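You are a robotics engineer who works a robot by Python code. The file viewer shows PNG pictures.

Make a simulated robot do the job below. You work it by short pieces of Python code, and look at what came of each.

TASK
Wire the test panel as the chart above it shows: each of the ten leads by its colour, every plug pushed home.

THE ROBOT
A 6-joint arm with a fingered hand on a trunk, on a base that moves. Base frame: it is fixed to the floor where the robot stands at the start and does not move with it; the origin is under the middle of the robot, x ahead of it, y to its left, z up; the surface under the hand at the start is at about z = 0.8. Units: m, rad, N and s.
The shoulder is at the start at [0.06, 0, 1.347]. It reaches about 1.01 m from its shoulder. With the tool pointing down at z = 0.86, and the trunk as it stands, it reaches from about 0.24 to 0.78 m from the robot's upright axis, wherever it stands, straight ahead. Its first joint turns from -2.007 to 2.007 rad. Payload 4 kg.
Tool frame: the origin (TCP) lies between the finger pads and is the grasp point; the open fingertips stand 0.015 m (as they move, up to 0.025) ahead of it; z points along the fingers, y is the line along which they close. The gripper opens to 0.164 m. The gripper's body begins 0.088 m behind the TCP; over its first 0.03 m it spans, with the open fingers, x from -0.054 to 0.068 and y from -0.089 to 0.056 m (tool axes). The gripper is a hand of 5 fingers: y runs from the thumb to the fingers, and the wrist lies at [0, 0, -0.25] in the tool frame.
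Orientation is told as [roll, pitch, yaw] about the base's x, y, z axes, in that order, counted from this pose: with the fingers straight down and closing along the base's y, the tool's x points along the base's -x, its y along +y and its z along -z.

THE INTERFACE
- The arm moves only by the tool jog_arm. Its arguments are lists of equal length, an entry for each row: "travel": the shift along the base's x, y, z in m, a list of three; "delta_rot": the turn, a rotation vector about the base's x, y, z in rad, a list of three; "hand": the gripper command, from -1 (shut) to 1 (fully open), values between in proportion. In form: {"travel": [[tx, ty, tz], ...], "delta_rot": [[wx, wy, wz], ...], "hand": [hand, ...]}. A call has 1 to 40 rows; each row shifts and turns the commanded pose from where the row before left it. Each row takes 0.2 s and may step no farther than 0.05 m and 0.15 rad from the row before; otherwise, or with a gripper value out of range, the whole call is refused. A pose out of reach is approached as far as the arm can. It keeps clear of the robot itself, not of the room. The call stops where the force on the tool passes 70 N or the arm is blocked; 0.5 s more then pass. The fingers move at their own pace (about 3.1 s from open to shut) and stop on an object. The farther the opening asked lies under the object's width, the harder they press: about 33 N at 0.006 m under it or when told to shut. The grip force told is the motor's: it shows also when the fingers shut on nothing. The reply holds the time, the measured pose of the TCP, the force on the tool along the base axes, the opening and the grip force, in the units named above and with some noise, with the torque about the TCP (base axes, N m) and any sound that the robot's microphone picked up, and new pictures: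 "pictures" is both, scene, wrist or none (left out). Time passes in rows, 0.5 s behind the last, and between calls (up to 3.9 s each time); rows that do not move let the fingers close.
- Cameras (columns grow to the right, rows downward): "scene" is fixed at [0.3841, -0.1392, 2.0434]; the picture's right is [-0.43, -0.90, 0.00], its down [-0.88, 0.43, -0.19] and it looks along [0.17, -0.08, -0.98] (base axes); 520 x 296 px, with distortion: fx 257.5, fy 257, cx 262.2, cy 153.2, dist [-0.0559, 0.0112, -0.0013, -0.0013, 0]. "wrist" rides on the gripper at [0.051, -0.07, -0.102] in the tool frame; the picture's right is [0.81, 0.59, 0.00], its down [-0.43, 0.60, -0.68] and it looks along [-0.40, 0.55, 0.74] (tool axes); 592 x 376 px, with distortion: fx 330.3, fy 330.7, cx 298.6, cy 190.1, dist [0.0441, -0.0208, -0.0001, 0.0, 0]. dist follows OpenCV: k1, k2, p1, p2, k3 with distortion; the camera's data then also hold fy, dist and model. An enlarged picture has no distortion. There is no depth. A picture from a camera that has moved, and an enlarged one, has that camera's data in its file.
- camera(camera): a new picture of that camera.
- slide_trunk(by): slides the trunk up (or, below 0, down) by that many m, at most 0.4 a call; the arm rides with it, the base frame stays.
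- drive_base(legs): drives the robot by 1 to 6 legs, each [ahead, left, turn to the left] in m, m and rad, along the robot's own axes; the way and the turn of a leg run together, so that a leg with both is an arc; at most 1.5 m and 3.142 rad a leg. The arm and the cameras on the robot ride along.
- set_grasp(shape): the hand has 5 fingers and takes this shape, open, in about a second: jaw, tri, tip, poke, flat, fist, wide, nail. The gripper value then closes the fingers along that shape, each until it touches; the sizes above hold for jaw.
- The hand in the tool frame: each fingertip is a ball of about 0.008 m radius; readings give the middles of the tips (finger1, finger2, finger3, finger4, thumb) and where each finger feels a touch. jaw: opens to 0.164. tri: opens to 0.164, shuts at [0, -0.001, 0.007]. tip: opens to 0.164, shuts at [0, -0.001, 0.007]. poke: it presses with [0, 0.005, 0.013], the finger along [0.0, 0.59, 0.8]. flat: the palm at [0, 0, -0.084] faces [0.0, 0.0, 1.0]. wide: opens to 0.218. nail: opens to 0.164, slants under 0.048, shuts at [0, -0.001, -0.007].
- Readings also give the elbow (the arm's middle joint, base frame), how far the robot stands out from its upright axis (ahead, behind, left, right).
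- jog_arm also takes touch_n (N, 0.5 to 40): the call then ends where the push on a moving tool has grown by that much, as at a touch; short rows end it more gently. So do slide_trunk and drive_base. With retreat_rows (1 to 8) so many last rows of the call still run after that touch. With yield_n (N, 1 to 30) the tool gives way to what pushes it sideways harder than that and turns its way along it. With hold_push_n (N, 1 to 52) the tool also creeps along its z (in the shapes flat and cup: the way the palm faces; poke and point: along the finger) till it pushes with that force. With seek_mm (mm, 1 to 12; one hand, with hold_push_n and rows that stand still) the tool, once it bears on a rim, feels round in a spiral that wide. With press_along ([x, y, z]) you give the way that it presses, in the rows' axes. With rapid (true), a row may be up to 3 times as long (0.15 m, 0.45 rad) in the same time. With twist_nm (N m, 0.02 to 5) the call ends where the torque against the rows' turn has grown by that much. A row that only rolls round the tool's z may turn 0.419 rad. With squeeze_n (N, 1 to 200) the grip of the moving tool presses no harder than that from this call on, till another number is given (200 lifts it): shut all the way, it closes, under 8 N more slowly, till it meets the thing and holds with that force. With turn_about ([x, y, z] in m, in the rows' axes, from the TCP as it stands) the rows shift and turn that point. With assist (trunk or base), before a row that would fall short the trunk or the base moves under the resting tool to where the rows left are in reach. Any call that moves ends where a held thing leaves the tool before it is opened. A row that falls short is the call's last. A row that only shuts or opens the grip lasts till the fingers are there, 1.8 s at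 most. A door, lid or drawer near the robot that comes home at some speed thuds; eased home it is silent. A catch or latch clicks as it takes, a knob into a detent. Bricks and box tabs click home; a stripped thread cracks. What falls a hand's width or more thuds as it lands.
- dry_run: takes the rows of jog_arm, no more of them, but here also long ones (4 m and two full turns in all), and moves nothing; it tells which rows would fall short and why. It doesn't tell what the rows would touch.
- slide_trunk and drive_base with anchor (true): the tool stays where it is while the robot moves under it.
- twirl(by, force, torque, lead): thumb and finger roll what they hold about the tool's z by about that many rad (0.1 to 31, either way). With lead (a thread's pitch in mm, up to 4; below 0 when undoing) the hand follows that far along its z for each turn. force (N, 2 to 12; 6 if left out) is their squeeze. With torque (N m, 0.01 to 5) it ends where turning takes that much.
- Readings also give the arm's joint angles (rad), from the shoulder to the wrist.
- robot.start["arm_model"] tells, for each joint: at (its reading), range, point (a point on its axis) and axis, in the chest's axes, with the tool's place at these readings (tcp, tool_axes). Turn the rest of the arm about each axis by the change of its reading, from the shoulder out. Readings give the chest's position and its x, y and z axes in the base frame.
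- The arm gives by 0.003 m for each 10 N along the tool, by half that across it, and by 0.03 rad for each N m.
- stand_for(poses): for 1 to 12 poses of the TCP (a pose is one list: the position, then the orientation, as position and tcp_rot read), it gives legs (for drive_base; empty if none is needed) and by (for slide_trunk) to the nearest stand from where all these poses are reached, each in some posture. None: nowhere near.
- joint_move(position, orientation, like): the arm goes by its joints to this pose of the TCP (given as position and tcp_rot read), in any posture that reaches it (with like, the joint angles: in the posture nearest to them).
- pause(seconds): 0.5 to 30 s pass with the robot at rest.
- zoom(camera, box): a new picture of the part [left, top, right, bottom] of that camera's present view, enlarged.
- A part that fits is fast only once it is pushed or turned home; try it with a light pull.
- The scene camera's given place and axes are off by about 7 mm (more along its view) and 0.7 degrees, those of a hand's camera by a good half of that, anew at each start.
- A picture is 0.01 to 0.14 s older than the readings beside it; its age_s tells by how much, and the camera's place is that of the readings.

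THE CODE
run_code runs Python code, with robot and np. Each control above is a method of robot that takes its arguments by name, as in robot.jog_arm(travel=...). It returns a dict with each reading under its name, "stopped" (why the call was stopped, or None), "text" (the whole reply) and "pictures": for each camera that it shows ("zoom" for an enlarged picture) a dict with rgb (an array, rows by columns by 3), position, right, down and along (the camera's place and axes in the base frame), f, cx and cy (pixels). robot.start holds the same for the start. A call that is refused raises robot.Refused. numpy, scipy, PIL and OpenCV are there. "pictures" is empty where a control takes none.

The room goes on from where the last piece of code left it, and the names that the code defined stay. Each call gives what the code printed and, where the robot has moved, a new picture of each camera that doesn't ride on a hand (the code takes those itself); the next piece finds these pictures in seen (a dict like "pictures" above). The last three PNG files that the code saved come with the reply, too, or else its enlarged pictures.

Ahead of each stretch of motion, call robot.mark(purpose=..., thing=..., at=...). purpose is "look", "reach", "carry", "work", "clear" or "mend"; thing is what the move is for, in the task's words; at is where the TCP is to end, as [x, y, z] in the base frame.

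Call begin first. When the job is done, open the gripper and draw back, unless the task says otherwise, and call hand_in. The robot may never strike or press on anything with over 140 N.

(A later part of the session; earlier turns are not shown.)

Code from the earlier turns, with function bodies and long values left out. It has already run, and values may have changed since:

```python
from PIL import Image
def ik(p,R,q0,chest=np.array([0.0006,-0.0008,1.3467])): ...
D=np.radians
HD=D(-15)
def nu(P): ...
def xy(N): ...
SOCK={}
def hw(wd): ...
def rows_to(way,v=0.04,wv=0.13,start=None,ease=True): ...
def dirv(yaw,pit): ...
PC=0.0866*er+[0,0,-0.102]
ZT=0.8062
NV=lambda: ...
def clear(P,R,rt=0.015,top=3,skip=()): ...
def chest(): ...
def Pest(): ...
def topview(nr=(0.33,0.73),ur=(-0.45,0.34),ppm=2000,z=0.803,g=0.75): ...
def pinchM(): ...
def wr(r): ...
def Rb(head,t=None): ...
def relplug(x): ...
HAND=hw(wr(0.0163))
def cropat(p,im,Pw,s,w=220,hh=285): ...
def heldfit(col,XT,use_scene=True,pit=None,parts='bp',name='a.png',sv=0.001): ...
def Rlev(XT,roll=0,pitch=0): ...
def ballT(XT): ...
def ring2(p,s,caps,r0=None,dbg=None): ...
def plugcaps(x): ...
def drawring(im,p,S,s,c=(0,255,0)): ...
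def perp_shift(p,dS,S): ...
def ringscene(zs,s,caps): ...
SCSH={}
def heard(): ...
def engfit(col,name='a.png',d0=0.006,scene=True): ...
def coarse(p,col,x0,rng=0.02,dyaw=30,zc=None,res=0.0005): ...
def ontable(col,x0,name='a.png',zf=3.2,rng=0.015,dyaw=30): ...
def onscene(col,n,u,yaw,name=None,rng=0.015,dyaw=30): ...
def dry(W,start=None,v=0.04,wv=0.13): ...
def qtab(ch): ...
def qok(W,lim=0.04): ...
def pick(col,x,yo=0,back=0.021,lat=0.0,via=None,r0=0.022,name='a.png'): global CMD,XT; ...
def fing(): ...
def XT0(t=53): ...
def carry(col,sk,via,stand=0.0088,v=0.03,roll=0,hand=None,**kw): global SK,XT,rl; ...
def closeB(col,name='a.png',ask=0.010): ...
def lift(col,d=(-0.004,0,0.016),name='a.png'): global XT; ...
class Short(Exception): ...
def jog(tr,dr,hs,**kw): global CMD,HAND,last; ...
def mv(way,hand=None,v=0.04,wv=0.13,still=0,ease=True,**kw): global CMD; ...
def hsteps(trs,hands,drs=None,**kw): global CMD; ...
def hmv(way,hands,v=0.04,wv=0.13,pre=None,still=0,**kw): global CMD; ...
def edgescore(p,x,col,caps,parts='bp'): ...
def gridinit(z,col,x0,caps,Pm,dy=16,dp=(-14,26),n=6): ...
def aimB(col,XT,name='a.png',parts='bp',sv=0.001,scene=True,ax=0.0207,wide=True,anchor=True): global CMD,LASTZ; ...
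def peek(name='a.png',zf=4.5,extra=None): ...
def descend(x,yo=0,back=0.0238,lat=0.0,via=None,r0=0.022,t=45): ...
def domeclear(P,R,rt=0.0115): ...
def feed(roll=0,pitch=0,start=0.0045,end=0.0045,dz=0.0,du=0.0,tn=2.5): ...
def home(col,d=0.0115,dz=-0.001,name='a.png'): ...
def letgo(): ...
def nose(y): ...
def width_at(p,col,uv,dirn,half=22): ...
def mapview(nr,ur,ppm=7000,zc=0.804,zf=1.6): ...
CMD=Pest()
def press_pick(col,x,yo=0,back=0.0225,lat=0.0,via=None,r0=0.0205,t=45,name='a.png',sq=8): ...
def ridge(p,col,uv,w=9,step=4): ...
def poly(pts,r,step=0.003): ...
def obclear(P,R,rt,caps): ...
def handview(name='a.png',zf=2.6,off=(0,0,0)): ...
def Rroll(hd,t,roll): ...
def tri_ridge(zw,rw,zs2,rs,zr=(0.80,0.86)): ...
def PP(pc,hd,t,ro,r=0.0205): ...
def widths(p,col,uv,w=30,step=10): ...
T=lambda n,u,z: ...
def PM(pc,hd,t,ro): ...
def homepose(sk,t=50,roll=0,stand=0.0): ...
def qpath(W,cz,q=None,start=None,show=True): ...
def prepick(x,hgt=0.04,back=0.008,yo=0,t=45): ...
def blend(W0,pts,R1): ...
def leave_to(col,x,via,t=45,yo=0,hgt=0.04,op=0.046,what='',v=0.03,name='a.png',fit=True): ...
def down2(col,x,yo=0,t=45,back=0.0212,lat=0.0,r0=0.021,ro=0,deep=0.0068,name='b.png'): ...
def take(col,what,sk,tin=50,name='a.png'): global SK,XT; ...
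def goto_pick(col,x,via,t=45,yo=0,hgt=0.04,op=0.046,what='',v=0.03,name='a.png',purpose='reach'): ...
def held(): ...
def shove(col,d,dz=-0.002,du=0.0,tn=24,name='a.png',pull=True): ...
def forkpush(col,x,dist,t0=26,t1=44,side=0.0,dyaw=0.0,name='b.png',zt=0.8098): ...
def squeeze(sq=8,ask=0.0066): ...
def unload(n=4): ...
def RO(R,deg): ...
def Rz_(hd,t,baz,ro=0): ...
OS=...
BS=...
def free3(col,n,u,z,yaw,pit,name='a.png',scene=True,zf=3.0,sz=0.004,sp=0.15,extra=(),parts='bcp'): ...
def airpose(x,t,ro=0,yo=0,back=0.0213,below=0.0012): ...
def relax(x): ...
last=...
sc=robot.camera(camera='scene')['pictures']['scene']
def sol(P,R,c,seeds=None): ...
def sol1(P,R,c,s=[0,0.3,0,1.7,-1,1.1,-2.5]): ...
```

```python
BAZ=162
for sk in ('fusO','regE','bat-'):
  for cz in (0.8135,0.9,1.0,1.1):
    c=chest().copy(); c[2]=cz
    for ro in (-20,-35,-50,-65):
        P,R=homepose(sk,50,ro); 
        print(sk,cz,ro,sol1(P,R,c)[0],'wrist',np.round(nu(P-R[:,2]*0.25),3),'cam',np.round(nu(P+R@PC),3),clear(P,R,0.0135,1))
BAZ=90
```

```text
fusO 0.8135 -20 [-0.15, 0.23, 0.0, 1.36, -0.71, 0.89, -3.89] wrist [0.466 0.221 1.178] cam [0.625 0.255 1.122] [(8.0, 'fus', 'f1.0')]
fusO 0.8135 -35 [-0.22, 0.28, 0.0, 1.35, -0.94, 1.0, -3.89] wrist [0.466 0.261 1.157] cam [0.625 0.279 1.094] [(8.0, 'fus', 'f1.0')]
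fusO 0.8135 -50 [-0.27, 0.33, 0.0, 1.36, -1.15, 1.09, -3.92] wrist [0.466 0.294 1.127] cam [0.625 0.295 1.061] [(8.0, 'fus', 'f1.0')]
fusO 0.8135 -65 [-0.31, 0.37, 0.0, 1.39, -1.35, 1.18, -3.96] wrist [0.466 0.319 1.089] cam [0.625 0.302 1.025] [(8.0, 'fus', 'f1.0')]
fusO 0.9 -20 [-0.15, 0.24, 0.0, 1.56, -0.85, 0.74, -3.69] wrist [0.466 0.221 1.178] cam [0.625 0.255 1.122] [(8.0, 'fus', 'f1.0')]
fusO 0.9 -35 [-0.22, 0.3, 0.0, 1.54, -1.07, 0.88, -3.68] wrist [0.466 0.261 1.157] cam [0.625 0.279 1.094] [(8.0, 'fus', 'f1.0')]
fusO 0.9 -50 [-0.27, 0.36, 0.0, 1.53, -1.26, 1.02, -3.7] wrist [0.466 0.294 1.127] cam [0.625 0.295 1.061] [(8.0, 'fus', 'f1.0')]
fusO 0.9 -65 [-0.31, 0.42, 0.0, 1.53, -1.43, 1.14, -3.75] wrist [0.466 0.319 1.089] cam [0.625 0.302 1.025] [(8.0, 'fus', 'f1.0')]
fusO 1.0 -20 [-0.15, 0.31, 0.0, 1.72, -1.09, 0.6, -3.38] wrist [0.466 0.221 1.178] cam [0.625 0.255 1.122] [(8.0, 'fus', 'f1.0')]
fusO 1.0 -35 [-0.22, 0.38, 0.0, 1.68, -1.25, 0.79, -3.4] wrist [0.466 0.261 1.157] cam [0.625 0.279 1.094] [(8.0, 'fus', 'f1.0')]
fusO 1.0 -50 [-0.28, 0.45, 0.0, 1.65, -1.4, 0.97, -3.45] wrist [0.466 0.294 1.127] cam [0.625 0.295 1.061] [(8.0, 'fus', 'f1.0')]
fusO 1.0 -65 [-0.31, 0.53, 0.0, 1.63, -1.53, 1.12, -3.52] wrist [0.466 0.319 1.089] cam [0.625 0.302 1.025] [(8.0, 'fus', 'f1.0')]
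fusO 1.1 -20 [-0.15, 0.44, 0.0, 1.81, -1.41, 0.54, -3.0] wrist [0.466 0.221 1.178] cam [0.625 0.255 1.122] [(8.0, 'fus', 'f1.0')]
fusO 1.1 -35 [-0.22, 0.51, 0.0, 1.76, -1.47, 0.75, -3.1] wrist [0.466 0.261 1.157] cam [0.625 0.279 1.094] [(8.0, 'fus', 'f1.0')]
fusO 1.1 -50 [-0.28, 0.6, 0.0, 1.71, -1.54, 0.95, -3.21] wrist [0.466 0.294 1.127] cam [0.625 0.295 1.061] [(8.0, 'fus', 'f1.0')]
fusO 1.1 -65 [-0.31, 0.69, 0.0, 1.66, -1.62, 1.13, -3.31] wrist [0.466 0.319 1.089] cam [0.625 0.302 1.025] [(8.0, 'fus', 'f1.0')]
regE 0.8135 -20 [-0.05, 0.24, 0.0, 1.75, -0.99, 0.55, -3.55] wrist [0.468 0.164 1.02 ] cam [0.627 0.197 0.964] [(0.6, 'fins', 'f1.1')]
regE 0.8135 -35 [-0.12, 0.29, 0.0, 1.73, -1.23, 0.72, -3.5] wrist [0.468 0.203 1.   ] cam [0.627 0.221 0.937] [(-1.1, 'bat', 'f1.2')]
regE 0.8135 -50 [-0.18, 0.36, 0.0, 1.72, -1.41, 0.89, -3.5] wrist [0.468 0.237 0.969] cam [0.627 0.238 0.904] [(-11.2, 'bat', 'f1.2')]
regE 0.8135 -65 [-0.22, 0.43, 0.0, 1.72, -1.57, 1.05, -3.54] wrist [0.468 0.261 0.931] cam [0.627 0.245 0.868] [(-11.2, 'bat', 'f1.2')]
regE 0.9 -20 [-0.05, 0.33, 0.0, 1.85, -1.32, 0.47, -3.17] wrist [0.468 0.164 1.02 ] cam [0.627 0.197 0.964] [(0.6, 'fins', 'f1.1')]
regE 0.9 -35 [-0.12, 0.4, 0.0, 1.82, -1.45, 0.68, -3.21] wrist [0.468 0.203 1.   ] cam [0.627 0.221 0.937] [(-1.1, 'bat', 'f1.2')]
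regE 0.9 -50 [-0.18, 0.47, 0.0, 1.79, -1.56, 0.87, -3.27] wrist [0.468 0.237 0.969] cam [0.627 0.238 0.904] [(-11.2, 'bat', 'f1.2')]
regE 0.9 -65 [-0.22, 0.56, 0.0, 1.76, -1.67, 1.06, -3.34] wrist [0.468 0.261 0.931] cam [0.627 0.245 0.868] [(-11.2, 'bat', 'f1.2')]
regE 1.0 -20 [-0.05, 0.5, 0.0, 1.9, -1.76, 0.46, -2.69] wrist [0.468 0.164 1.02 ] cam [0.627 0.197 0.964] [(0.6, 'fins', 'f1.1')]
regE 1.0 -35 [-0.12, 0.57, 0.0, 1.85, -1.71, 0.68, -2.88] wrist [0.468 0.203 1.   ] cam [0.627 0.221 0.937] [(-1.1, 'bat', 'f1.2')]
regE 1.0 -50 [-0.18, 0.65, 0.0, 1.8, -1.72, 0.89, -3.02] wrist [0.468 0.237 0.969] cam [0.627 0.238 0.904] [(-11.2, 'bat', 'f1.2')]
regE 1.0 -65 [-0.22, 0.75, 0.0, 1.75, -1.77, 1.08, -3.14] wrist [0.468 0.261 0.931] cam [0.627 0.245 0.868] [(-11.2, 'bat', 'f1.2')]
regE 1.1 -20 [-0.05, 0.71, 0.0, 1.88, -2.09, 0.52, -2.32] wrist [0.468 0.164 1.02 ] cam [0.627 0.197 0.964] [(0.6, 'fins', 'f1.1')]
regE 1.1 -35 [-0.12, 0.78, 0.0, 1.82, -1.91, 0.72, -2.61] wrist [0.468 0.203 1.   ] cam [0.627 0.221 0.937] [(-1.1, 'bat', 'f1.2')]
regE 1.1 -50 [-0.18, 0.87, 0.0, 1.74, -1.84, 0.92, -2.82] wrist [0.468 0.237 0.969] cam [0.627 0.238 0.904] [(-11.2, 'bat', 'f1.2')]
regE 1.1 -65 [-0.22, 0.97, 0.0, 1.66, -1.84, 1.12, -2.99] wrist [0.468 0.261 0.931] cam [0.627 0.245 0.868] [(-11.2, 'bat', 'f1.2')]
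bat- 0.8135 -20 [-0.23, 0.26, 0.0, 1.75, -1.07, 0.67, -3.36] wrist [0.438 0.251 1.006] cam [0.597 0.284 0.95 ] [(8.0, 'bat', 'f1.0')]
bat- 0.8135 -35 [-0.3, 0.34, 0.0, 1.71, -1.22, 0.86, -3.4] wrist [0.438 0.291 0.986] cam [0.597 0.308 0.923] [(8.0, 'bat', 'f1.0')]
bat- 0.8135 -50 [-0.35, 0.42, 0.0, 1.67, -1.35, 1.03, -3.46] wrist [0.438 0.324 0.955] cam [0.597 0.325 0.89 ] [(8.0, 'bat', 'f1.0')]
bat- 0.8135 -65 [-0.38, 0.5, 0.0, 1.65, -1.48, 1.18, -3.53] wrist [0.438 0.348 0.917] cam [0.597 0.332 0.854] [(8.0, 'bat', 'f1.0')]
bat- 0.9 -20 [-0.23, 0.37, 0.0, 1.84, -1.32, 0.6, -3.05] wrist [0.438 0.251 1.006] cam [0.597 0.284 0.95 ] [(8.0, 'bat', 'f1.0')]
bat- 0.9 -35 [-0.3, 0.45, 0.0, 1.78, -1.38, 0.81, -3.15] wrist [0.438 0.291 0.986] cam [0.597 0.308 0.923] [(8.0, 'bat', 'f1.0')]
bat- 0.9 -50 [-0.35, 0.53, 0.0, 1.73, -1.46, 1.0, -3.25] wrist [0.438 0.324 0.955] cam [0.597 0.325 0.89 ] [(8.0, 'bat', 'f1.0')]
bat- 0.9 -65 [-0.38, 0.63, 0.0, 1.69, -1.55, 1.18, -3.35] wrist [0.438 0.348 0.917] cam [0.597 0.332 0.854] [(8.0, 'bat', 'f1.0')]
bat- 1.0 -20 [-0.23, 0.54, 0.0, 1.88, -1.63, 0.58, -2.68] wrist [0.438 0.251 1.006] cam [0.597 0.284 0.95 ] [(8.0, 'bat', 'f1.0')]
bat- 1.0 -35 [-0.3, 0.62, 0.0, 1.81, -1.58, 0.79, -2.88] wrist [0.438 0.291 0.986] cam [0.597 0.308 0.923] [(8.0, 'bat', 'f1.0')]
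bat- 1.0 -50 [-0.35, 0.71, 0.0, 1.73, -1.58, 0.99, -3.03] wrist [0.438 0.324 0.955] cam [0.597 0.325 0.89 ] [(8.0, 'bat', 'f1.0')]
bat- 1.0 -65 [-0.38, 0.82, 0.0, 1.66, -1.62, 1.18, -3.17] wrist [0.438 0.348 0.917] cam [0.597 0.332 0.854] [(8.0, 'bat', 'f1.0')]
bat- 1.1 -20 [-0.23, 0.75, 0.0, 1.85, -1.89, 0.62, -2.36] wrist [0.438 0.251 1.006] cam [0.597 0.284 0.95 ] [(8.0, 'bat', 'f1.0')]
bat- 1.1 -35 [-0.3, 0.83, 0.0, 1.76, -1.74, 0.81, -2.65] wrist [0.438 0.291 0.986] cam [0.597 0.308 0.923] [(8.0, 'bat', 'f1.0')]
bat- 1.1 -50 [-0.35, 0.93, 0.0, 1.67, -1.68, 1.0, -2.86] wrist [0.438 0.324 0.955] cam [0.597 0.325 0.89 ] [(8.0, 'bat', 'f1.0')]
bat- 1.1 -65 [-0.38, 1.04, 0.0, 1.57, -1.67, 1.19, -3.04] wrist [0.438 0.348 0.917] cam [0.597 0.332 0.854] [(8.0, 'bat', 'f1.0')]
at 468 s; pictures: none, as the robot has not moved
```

```python
BAZ=162
for cz in (1.12,1.16,1.2):
    c=chest().copy(); c[2]=cz; print('cz',cz)
    for nm,(P,R) in dict(pick85=PP(np.array([0.56,-0.065,0.81]),-85,44,0),pick72=PP(np.array([0.56,-0.065,0.81]),-72,44,0),mid=PP(np.array([0.5,0.03,0.95]),-45,48,-10),mid2=PP(np.array([0.52,0.13,1.0]),-20,50,-15),f8=homepose('fusO',50,-8),f15=homepose('fusO',50,-15),f25=homepose('fusO',50,-25),kN=PP(np.array([0.465,-0.27,0.81]),-95,44,0),regE=homepose('regE',50,-15),bat=homepose('bat-',50,-15)).items():
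        print('  ',nm,sol1(P,R,c,[0,0.5,0,1.7,-1.4,0.8,-2.3])[0])
print(np.round(nu(np.array([a for a,b in OS]))[::8],3).tolist())
for hd in (-70,-78,-85):
    P,R=PP(np.array([0.56,-0.065,0.81]),hd,44,0); print(hd,obclear(P,R,0.021,OS),obclear(P+[0,0,0.04],R,0.028,OS),obclear(P+[0,0,0.04],R,0.028,BS))
BAZ=90
```

```text
cz 1.12
   pick85 [0.1, 0.89, 0.0, 1.62, -0.99, 0.98, -2.04]
   pick72 [0.1, 0.83, 0.0, 1.77, -1.19, 0.83, -2.03]
   mid [-0.13, 0.39, 0.0, 2.11, -1.24, 0.88, -2.34]
   mid2 [-0.28, 0.29, 0.0, 2.12, -1.36, 0.79, -2.58]
   f8 [-0.09, 0.43, 0.0, 1.86, -1.51, 0.35, -2.77]
   f15 [-0.13, 0.45, 0.0, 1.84, -1.49, 0.46, -2.86]
   f25 [-0.18, 0.5, 0.0, 1.8, -1.49, 0.6, -2.96]
   kN [0.49, 0.79, 0.0, 1.84, -1.21, 0.83, -1.97]
   regE [-0.02, 0.74, 0.0, 1.88, -2.24, 0.49, -2.12]
   bat [-0.2, 0.77, 0.0, 1.86, -2.02, 0.57, -2.18]
cz 1.16
   pick85 [0.1, 0.98, 0.0, 1.59, -1.02, 0.95, -1.99]
   pick72 [0.1, 0.92, 0.0, 1.73, -1.23, 0.81, -1.96]
   mid [-0.13, 0.48, 0.0, 2.11, -1.32, 0.85, -2.23]
   mid2 [-0.28, 0.38, 0.0, 2.13, -1.46, 0.78, -2.44]
   f8 [-0.09, 0.5, 0.0, 1.88, -1.74, 0.35, -2.53]
   f15 [-0.13, 0.52, 0.0, 1.85, -1.65, 0.46, -2.68]
   f25 [-0.18, 0.57, 0.0, 1.81, -1.6, 0.6, -2.82]
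   kN [0.49, 0.89, 0.0, 1.81, -1.26, 0.81, -1.9]
   regE [-0.02, 0.83, 0.0, 1.85, -2.33, 0.53, -2.02]
   bat [-0.2, 0.87, 0.0, 1.83, -2.1, 0.6, -2.09]
cz 1.2
   pick85 [0.1, 1.07, 0.0, 1.54, -1.04, 0.93, -1.94]
   pick72 [0.1, 1.01, 0.0, 1.68, -1.28, 0.8, -1.89]
   mid [-0.13, 0.58, 0.0, 2.09, -1.39, 0.83, -2.12]
   mid2 [-0.28, 0.47, 0.0, 2.13, -1.55, 0.77, -2.31]
   f8 [-0.09, 0.58, 0.0, 1.88, -1.94, 0.37, -2.31]
   f15 [-0.13, 0.6, 0.0, 1.85, -1.81, 0.47, -2.5]
   f25 [-0.18, 0.64, 0.0, 1.81, -1.71, 0.61, -2.69]
   kN [0.49, 0.98, 0.0, 1.76, -1.31, 0.79, -1.83]
   regE [-0.02, 0.93, 0.0, 1.81, -2.39, 0.56, -1.95]
   bat [-0.2, 0.97, 0.0, 1.78, -2.16, 0.63, -2.01]
[[0.645, 0.063, 1.0], [0.622, 0.063, 0.994], [0.602, 0.062, 0.98], [0.584, 0.062, 0.965], [0.567, 0.064, 0.948], [0.553, 0.066, 0.929], [0.54, 0.069, 0.908], [0.529, 0.074, 0.888], [0.519, 0.082, 0.868], [0.514, 0.088, 0.846]]
-70 (1.3, 'wrist') (12.7, 'palm') (43.6, 'f2.0')
-78 (-9.9, 'wrist') (7.5, 'wrist') (46.6, 'f2.0')
-85 (-17.7, 'wrist') (-1.5, 'wrist') (47.2, 'f1.0')
at 468 s; pictures: none, as the robot has not moved
```

```python
BAZ=162
x=np.r_[xy([0.562,-0.084,0.808]),HD+D(-82),0]
Pp,Rp=prepick(x,0.04,0.008,D(8),44)
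first=(CMD[0]+xy([-0.002,0.006,0.014]),CMD[1])
W=[first]+blend(first,[(Pp,)],Rp)
print(qok(W),[obclear(P,R,0.025,OS) for P,R in rows_to(W,0.02,0.2,start=CMD)[2]])
robot.mark(purpose='mend',thing='orange plug, new grip',at=Pp.tolist())
hmv(W,[hw(0.014),hw(0.022),hw(0.03),hw(0.04),hw(0.046)],v=0.012,wv=0.14,squeeze_n=8)
last=robot.slide_trunk(by=0.36,anchor=True); CMD=Pest(); print(last['text'])
handview('a.png',1.6,off=xy([0,-0.01,-0.035]))
Image.fromarray(topview((0.42,0.68),(-0.2,0.2),3400)).save('t.png')
```

```text
True [(2.3, 'wrist'), (1.8, 'palm'), (3.8, 'palm'), (6.8, 'palm'), (6.1, 'palm'), (4.1, 'palm'), (2.6, 'palm'), (1.9, 'palm'), (1.8, 'palm')]
t 470.8 nu [ 0.56   -0.0631  0.8645] err [-0.1 -0.5 -0.9] F [ 0.2 -0.   0.1] stop None [] q [0.08, 0.29, 0.0, 1.618, -0.82, 1.255, -2.658]
time_s: 476.7
position: [0.5271, -0.1998, 0.8652]
tcp_rot: [-0.299, 0.726, 1.169]
contact_force: [0.2, -0.3, 0.0]
ft_torque: [0.0, -0.02, -0.02]
width: 0.0467
grasp_force: 0.0
shape: jaw
fingertips: [[0.0299, -0.0089, 0.0056], [0.0192, 0.0251, 0.0055], [-0.0187, 0.0252, 0.0068], [-0.0302, -0.01, 0.007], [-0.0003, -0.0311, 0.007]]
joint angles: [0.08, 0.86, 0.0, 1.749, -1.169, 0.855, -1.981]
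elbow: [0.2792, -0.0063, 1.3724]
trunk travel left (down, up): [-0.702, 0.288]
robot x, y, heading: [-0.0741, 0.016, -0.0]
stands out: [0.672, 0.336, 0.308, 0.308]
chest position: [-0.0688, 0.0184, 1.172]
chest axes: [[1.0, 0.0, -0.0019], [0.0, 1.0, -0.0006], [0.0019, 0.0006, 1.0]]
at 477 s; pictures: scene, a.png, t.png
```

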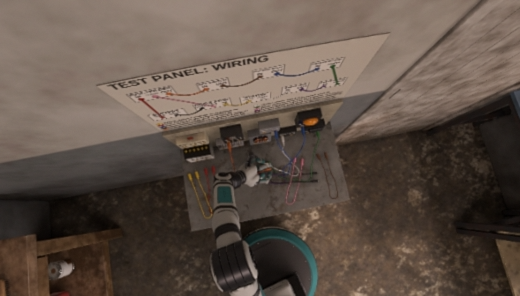

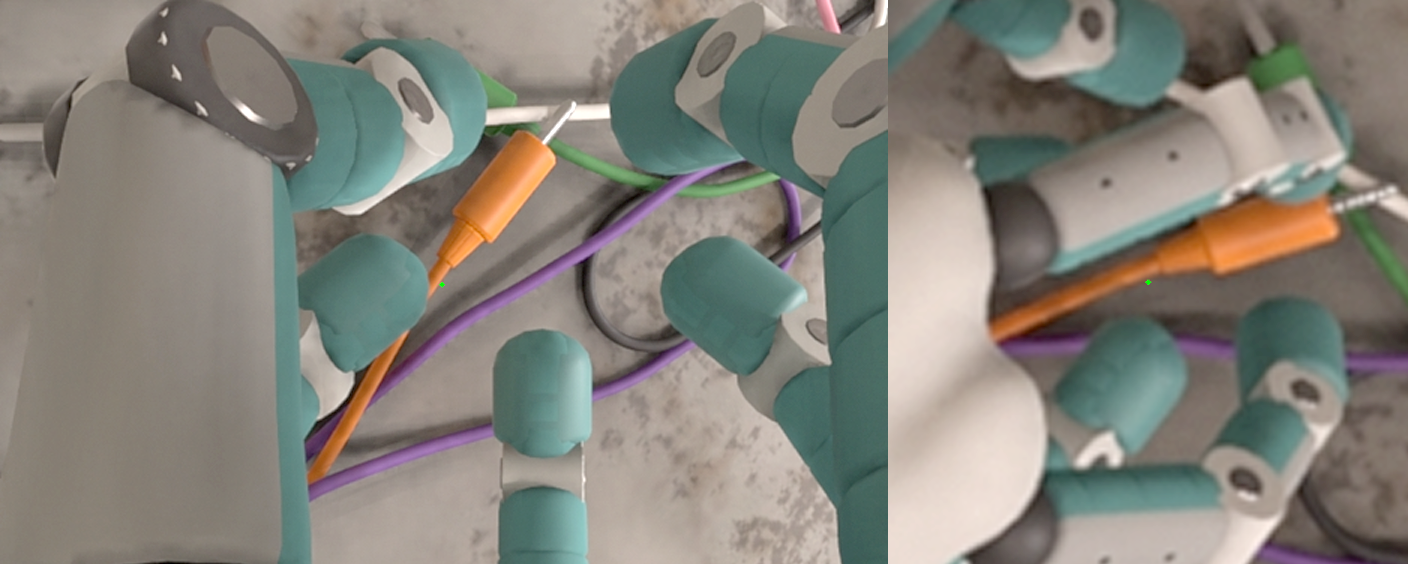

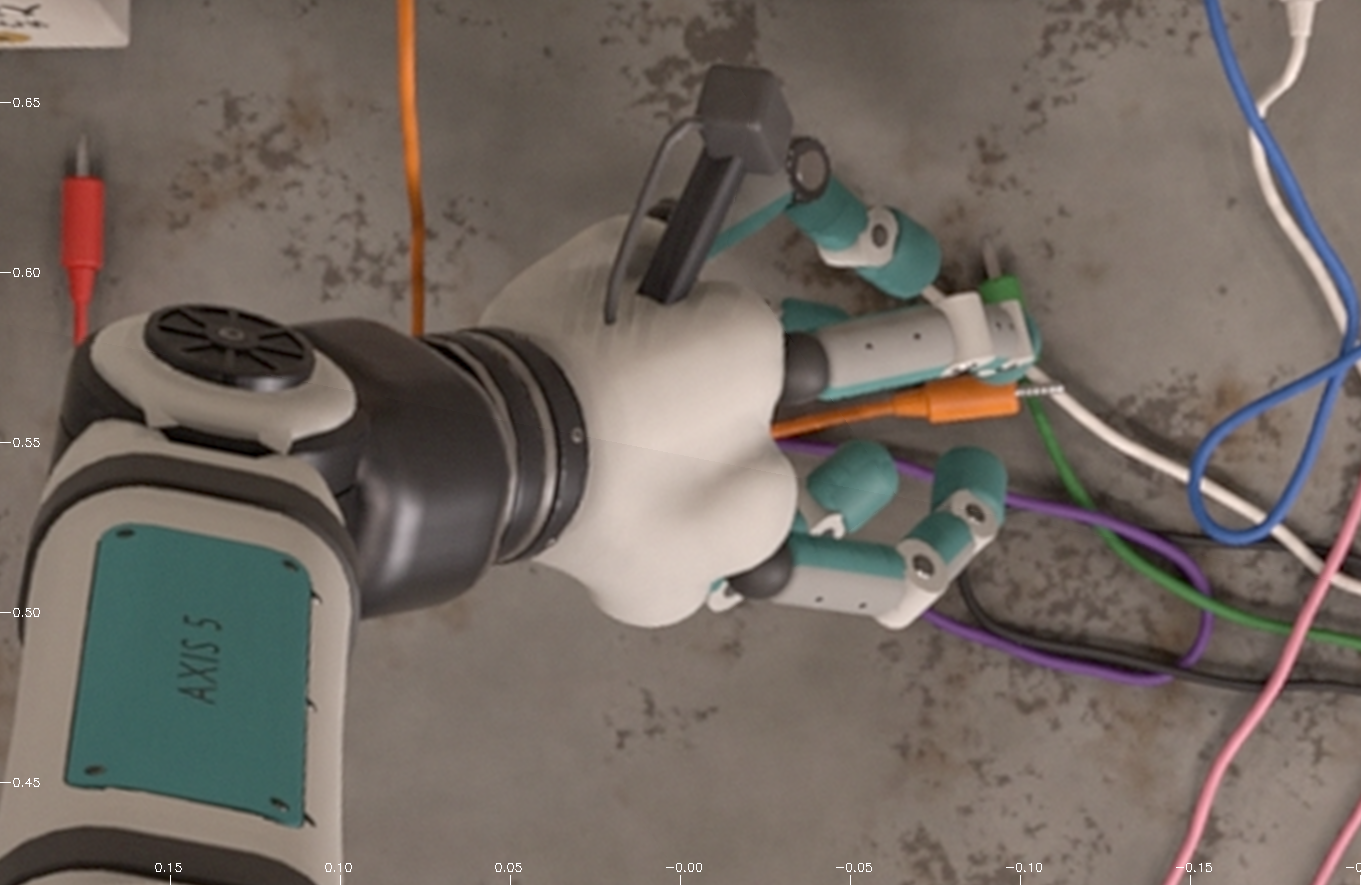

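```python
x,zw=free3('orange',0.5625,-0.085,0.809,-84,3,name='a.png')
im=mapview((0.50,0.60),(-0.125,0.0),9000,0.803,1.4)
Image.fromarray(im).save('m.png')
print(ZT)
```

```text
orange nu [ 0.563  -0.0856  0.8147] yaw -84.4 pitch 8.5 [101, 73] 0.28 [0.2 0.3 0.7 0.2 0.9] [[-2.0, -0.5, -0.2]]
0.8062
at 477 s; pictures: a.png, m.png
```

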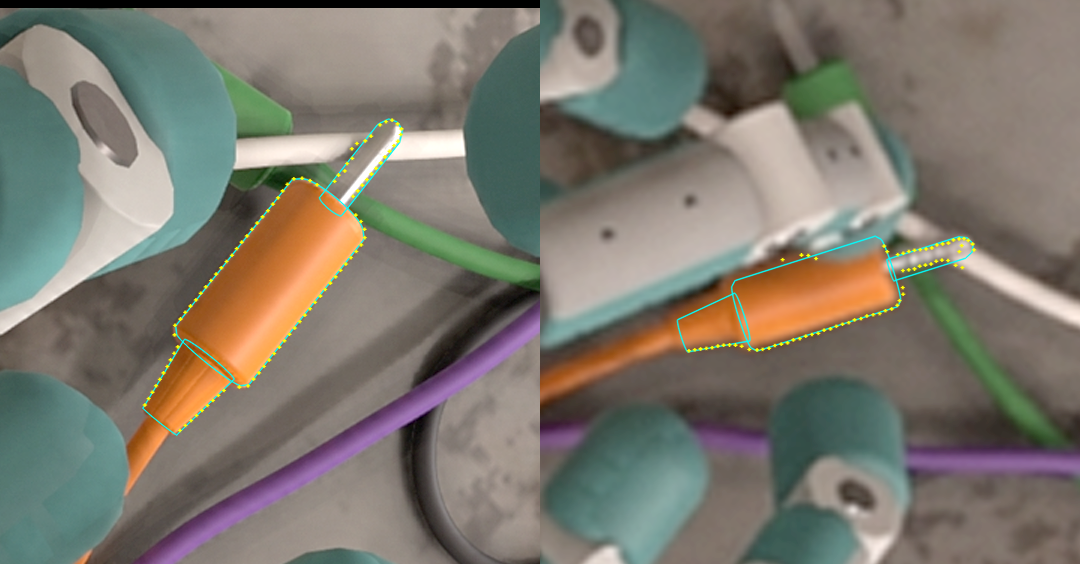

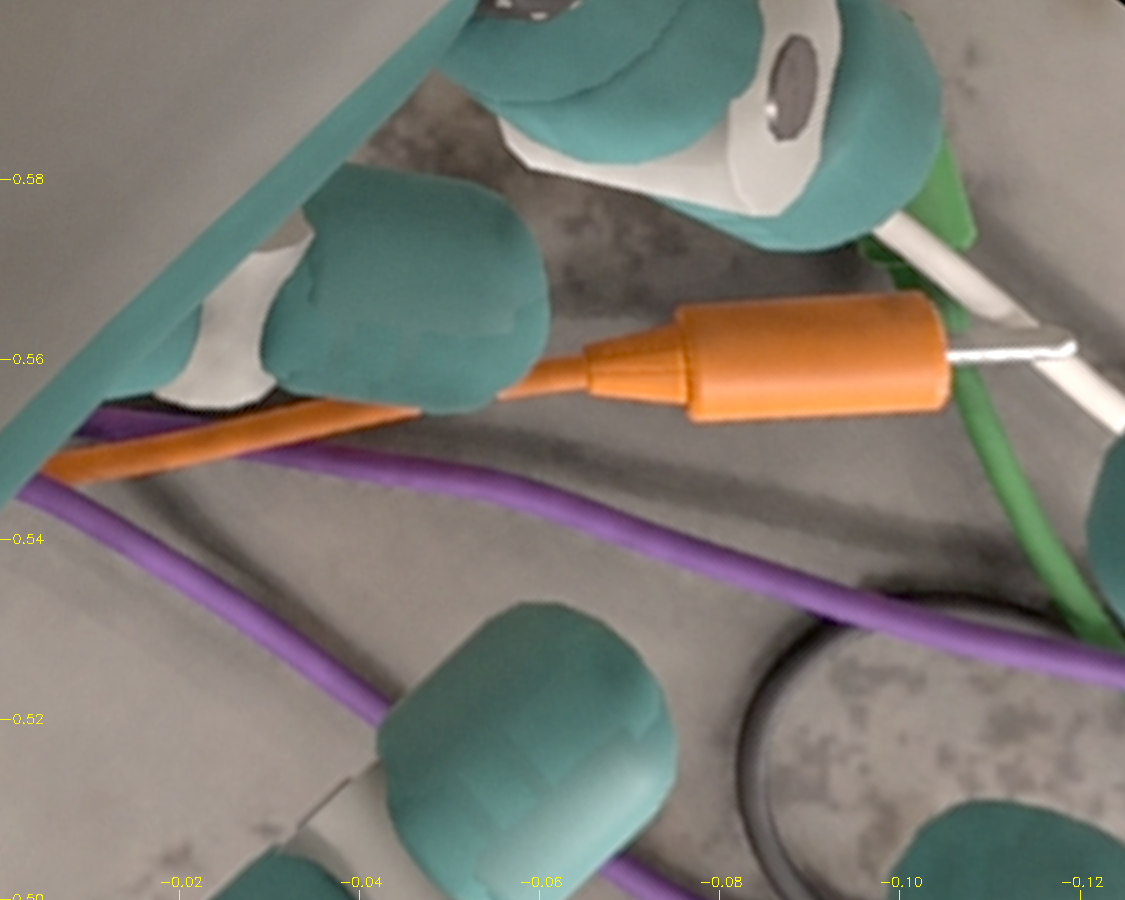

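```python
x,zw=free3('orange',0.563,-0.0856,0.816,-84.4,8,name='a.png',sz=0.012)
print('sleeve',nu(x[:3]-dirv(*x[3:5])*0.0213))
print(SCSH)
```

```text
orange nu [ 0.563  -0.0856  0.8148] yaw -84.3 pitch 8.7 [103, 70] 0.25 [0.2 0.3 0.7 0.2 0.9] [[-2.0, -0.6, -0.2]]
sleeve [ 0.5609 -0.0646  0.8116]
{'spaI': array([-0.0001, -0.0006,  0.0001]), 'flaO': array([-0.0001,  0.0002, -0.    ]), 'lampI': array([ 0.0001,  0.0002, -0.    ]), 'keyI': array([-0.0002, -0.0001, -0.0001])}
at 477 s; pictures: a.png
```

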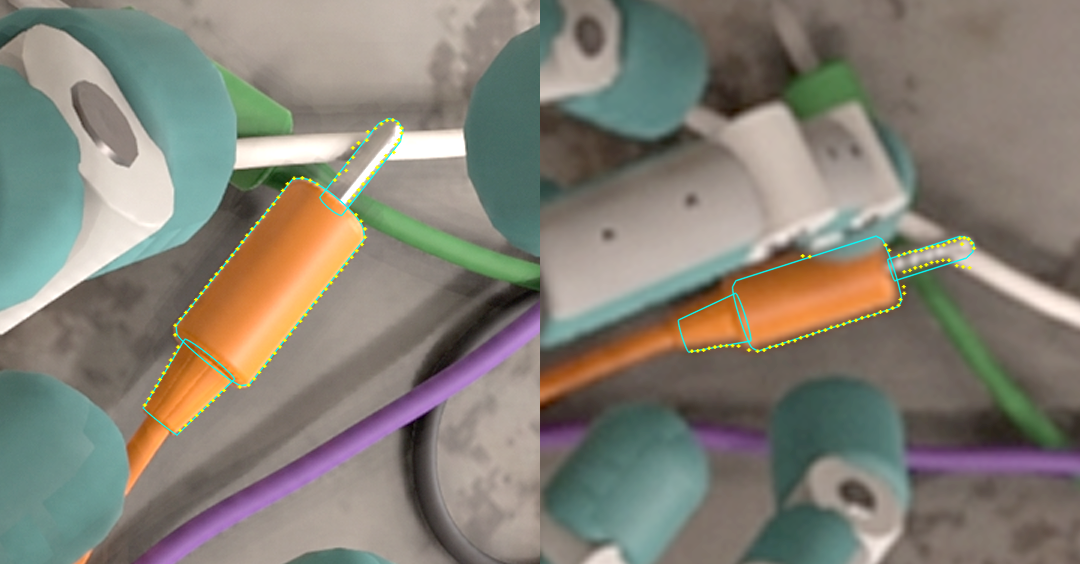

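```python
PV=poly([[0.553,-0.012,0.803],[0.549,-0.035,0.803],[0.5455,-0.057,0.803],[0.540,-0.072,0.804],[0.533,-0.09,0.806]],0.002)
for t,ro,yo in ((41,-7,6),(44,-7,6),(44,0,6),(38,-7,6),(41,-7,10)):
    P,R=airpose(x,t,ro,yo); print(t,ro,yo,obclear(P,R,0.019,PV),clear(P,R,0.019,1),clear(P,R,0.0135,1),obclear(P,R,0.019,OS))
P,R=airpose(x,42,-6,7); a=dirv(x[3],0)
robot.mark(purpose='reach',thing='orange plug',at=P.tolist())
W=[(P+[0,0,0.018]-a*0.003,R),(P+[0,0,0.005]-a*0.001,R),(P,R)]
hmv(W,[hw(0.04),hw(0.032),hw(0.026),hw(wr(0.0195))],v=0.007,wv=0.07,touch_n=6,still=1); fing()
x1,zw=free3('orange',*nu(x[:3]),np.degrees(x[3]-HD),np.degrees(x[4]),name='a.png',scene=False,zf=2.6,sz=0.003,sp=0.06); print(relax(x1))
```

```text
41 -7 6 (-3.1, 'f3.0') [(-2.0, 'table', 'f4.0')] [(1.3, 'table', 'f4.0')] (-20.4, 'wrist')
44 -7 6 (-3.5, 'f3.0') [(-2.1, 'table', 'f4.0')] [(1.4, 'table', 'f4.0')] (-22.7, 'wrist')
44 0 6 (-5.1, 'f3.0') [(-0.7, 'table', 'f3.0')] [(2.4, 'table', 'f3.0')] (-13.6, 'wrist')
38 -7 6 (-2.7, 'f3.0') [(-1.8, 'table', 'f4.0')] [(1.3, 'table', 'f4.0')] (-16.9, 'wrist')
41 -7 10 (-3.1, 'f3.0') [(-2.0, 'table', 'f4.0')] [(1.3, 'table', 'f4.0')] (-14.1, 'wrist')
t 479.2 nu [ 0.5626 -0.0692  0.8248] err [-0.7 -0.4  0.9] F [0.5 1.3 1. ] stop None [] q [0.103, 0.991, 0.0, 1.588, -1.009, 0.913, -2.149]
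r [19.3 19.7 18.9 18.8 20.4] z [6.5 7.3 6.3 5.4 5.4] pair gap 22.0 w 0.0237 g 0.0 touch(fwd,left,up) 4:[-1.9 10.6 -8.7]
orange nu [ 0.5633 -0.0862  0.813 ] yaw -84.7 pitch 9.2 [41] 0.09 [0.7 0.3 1.3 1.6 3.3] []
[-21.6  -0.8   1.3]
at 479 s; pictures: scene, a.png
```

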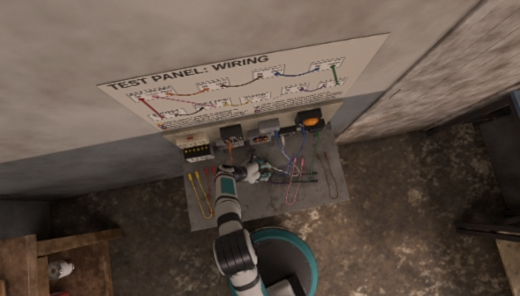

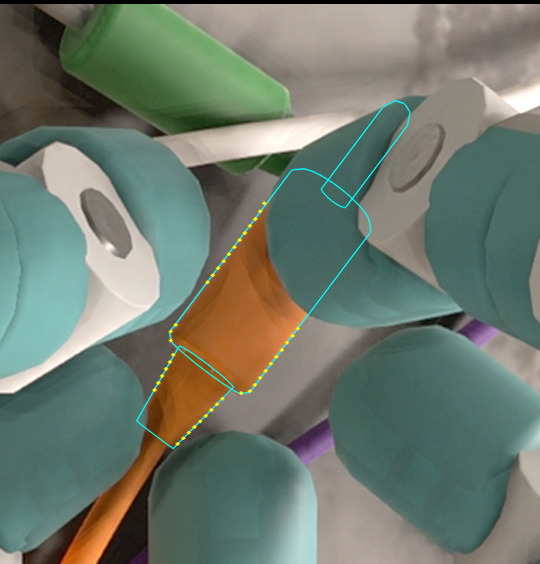

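```python
hsteps([[0,0,-0.0015],[0,0,-0.001],[0,0,0]],[hw(0.0066)]*3,squeeze_n=8); fing(); print(held())
handview('a.png')
```

```text
t 480.2 nu [ 0.5623 -0.0685  0.8217] F [-0.3  0.1  0.9] stop None []
r [10.3 10.  11.2 12.3 11.8] z [4.2 4.9 6.6 6.3 5.8] pair gap 16.7 w 0.0103 g 5.2 touch(fwd,left,up) 3:[ 2.7 -6.9  1.2] 4:[2.2 5.2 1.8]
True
at 480 s; pictures: scene, a.png
```

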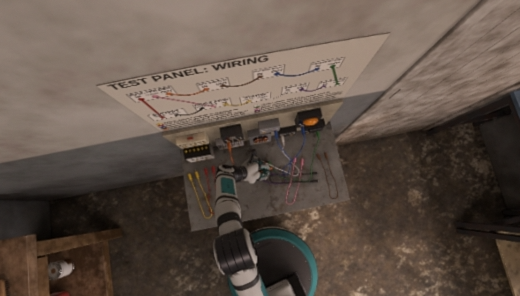

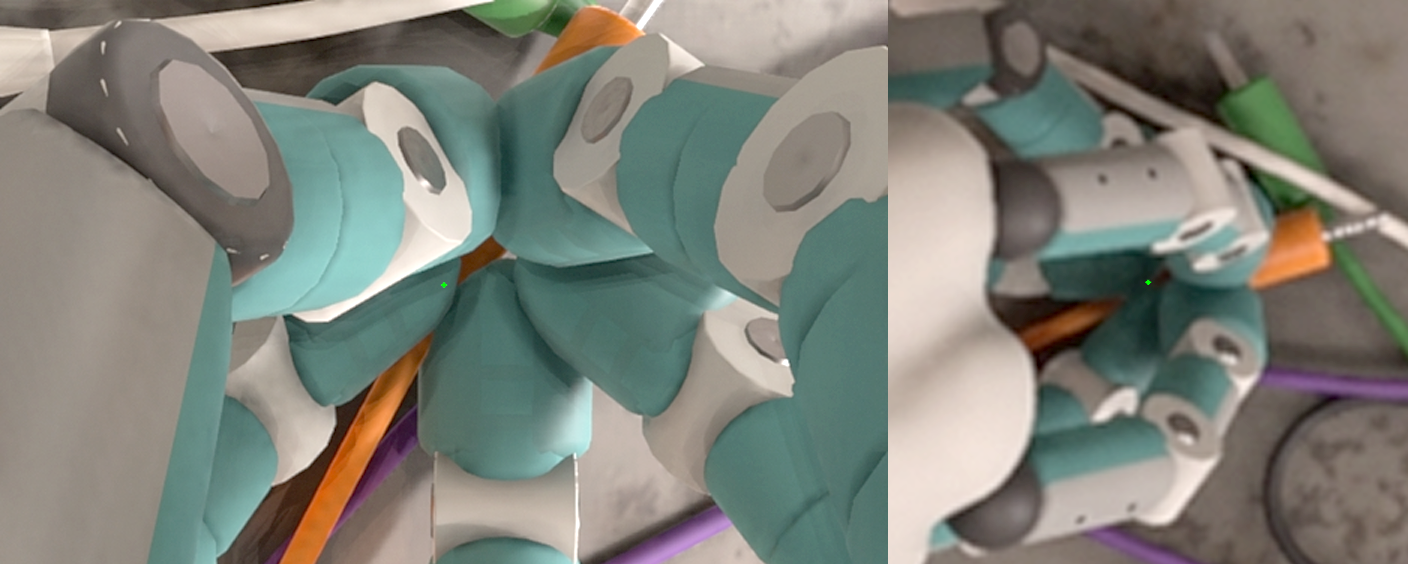

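```python
SK='fusO'; robot.mark(purpose='carry',thing='orange plug to fuse box OUT',at=(SOCK[SK]-NV()*0.05).tolist())
hsteps([[0,0,0.002],[0,0,0.004],[0,0,0.005],[0,0,0.005]],[HAND]*4,squeeze_n=8); fing(); print(held())
XT=heldfit('orange',XT0(42),True,name='a.png'); print('in-hand pitch',round(np.degrees(np.arcsin(XT[5])),1))
Image.fromarray(topview((0.42,0.68),(-0.2,0.2),3000)).save('t.png')
```

```text
t 481.6 nu [ 0.5632 -0.068   0.8382] F [ 0.5 -0.2  0.3] stop None []
r [ 9.6  9.4 11.2 12.3 11.8] z [6.  5.3 6.6 6.3 5.8] pair gap 16.7 w 0.0082 g 0.1 touch(fwd,left,up) 4:[3.8 5.9 0.7]
NO HOLD
False
held: yaw -74.8 pitch 1.3 pinch [-21.5   0.3  -0.2] [18, 39] 1.01 [0.3 0.4 0.6 0.7 1.4] [ 0.8 -2.5  0.3]
in-hand pitch 40.2
at 482 s; pictures: scene, a.png, t.png
```

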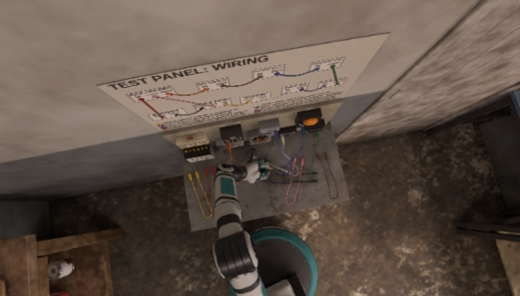

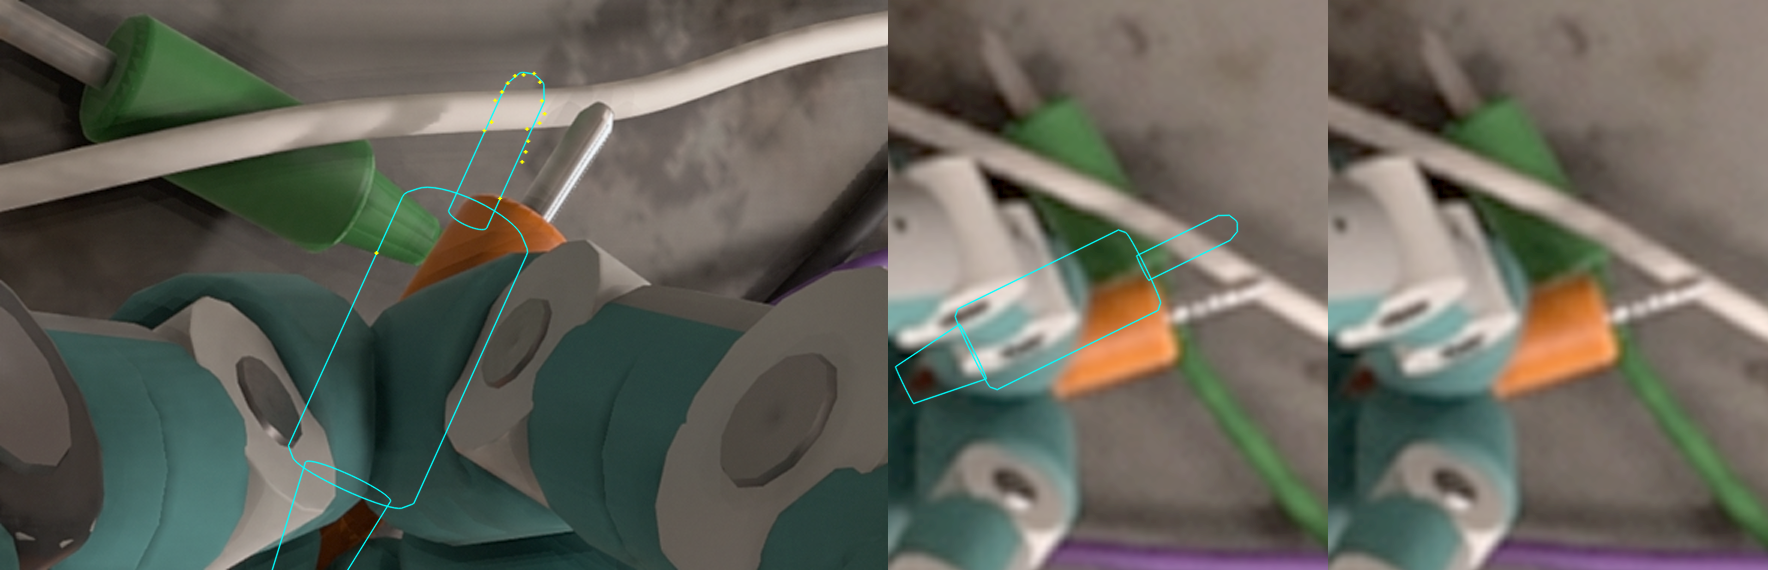

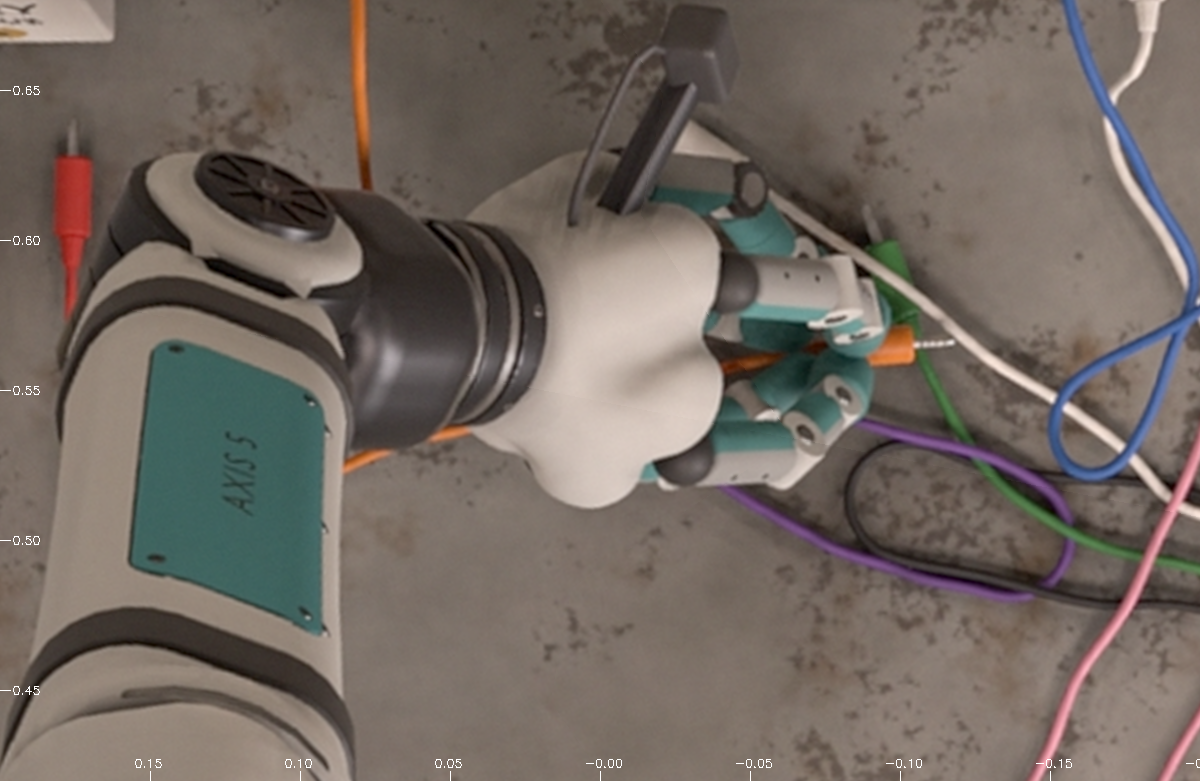

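```python
for z0,p0 in ((0.826,0),(0.812,-3)):
    x2,zw=free3('orange',0.5635,-0.0905,z0,-85,p0,name='a%d.png'%(z0*1000),zf=2.8,sz=0.01,sp=0.2,parts='bp'); print(relplug(x2))
r=robot.camera(camera='wrist'); print(r['text'])
```

```text
orange nu [ 0.5611 -0.0909  0.8226] yaw -83.8 pitch 1.2 [31, 57] 0.6 [0.5 0.4 1.2 0.6 1.8] [[-0.0, -0.2, 0.0]]
[-24.4   4.3   5.2]
orange nu [ 0.563  -0.0919  0.8112] yaw -82.8 pitch -1.0 [8, 57] 0.65 [0.5 0.5 1.3 0.6 2.7] [[-0.2, 0.0, -0.0]]
[-25.5   3.   16.6]
taken
at 482 s; pictures: a826.png, a812.png
```

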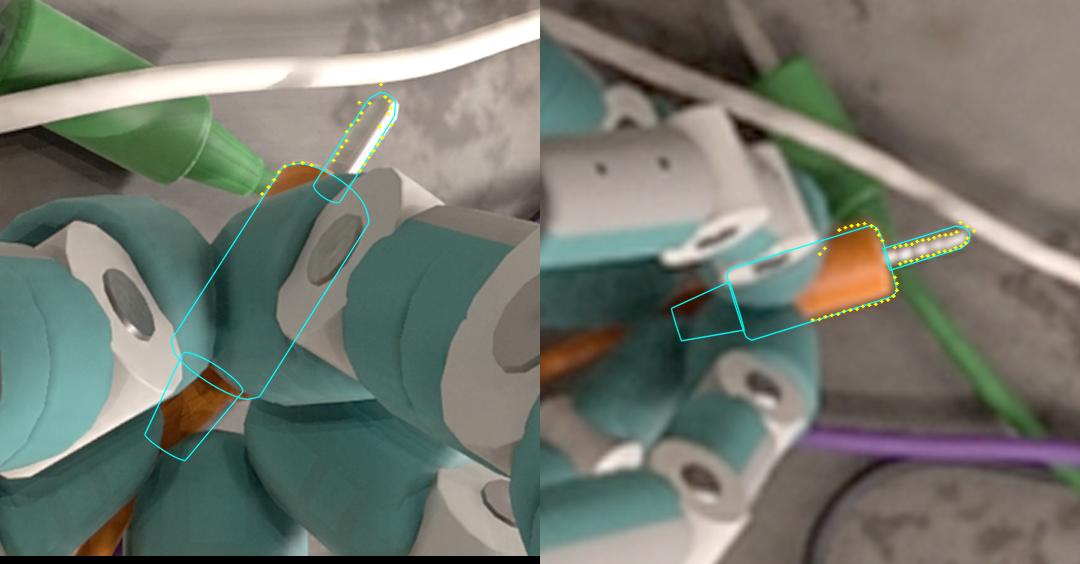

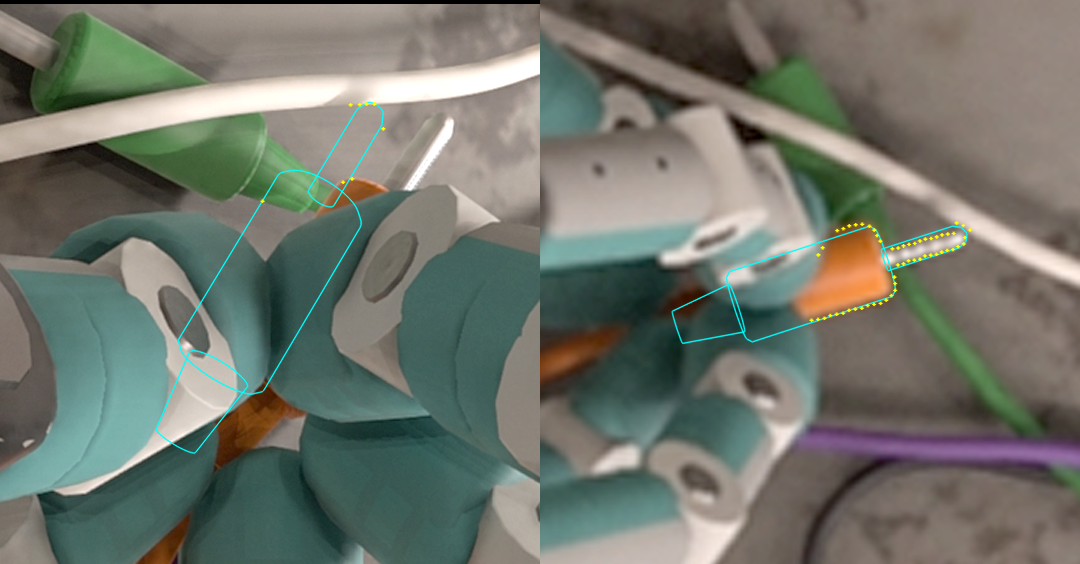

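```python
a=dirv(HD+D(-84),0)
robot.mark(purpose='mend',thing='orange plug, new grip',at=(CMD[0]+[0,0,-0.012]).tolist())
hsteps([[0,0,-0.005],[0,0,-0.005],[0,0,-0.002],a*0.002,a*0.002],[HAND,HAND,hw(wr(0.0205)),hw(wr(0.0205)),hw(wr(0.0205))],touch_n=8); fing()
x2,zw=free3('orange',0.563,-0.0905,0.811,-85,0,name='a.png',zf=2.6,sz=0.005,sp=0.15); print(relplug(x2),relax(x2))
```

```text
t 484.6 nu [ 0.5644 -0.0723  0.8255] F [-1.4  0.7  1.1] stop None []
r [21.1 20.1 20.3 19.8 20.2] z [5.5 5.8 6.9 7.2 7. ] pair gap 22.1 w 0.0242 g 0.0 touch(fwd,left,up) 4:[-1.1 11.9 -7.7]
orange nu [ 0.5618 -0.0862  0.808 ] yaw -86.6 pitch 0.2 [41, 51] 0.34 [0.4 0.4 0.8 0.3 1. ] [[-0.9, -0.8, -0.1]]
[-21.2   0.6   1.2] [-18.1   1.3   4.1]
at 485 s; pictures: scene, a.png
```

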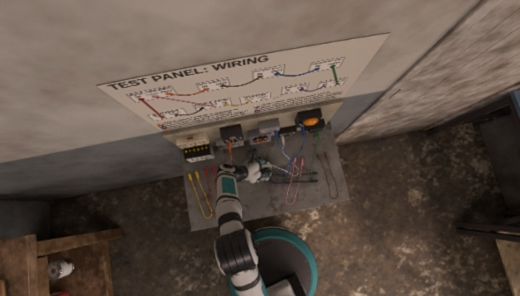

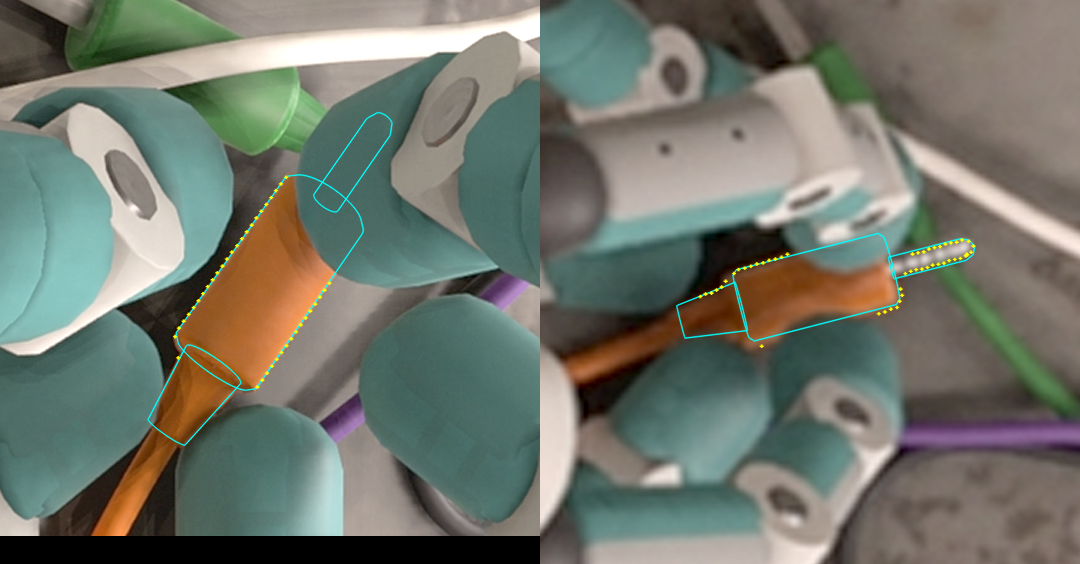

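```python
pm=CMD[0]+CMD[1]@pinchM(); R=Rroll(-80,43,-2); P=pm-R@pinchM()+dirv(x2[3],0)*0.0005
tr,dr,ps=rows_to([(P+[0,0,-0.0055],R)],0.0016,0.03,start=CMD,ease=False)
hsteps(tr,[HAND]*len(tr),dr,touch_n=14); fing()
x3,zw=free3('orange',*nu(x2[:3]),-86,0,name='a.png',zf=2.6,sz=0.002,sp=0.08); print(relplug(x3))
```

```text
t 485.9 nu [ 0.5622 -0.072   0.8237] F [-2.   0.5  8.1] stop None []
r [21.1 20.1 19.3 17.6 20.2] z [5.5 5.8 6.5 5.2 7. ] pair gap 23.5 w 0.0248 g 0.1 touch(fwd,left,up) 4:[-1.5 12.9 -8.6]
orange nu [ 0.5606 -0.0861  0.8087] yaw -83.9 pitch 5.1 [38, 35] 0.43 [0.4 0.4 0.8 0.5 1.5] [[-1.1, -0.7, -0.1]]
[-20.1   1.1   1. ]
at 486 s; pictures: scene, a.png
```

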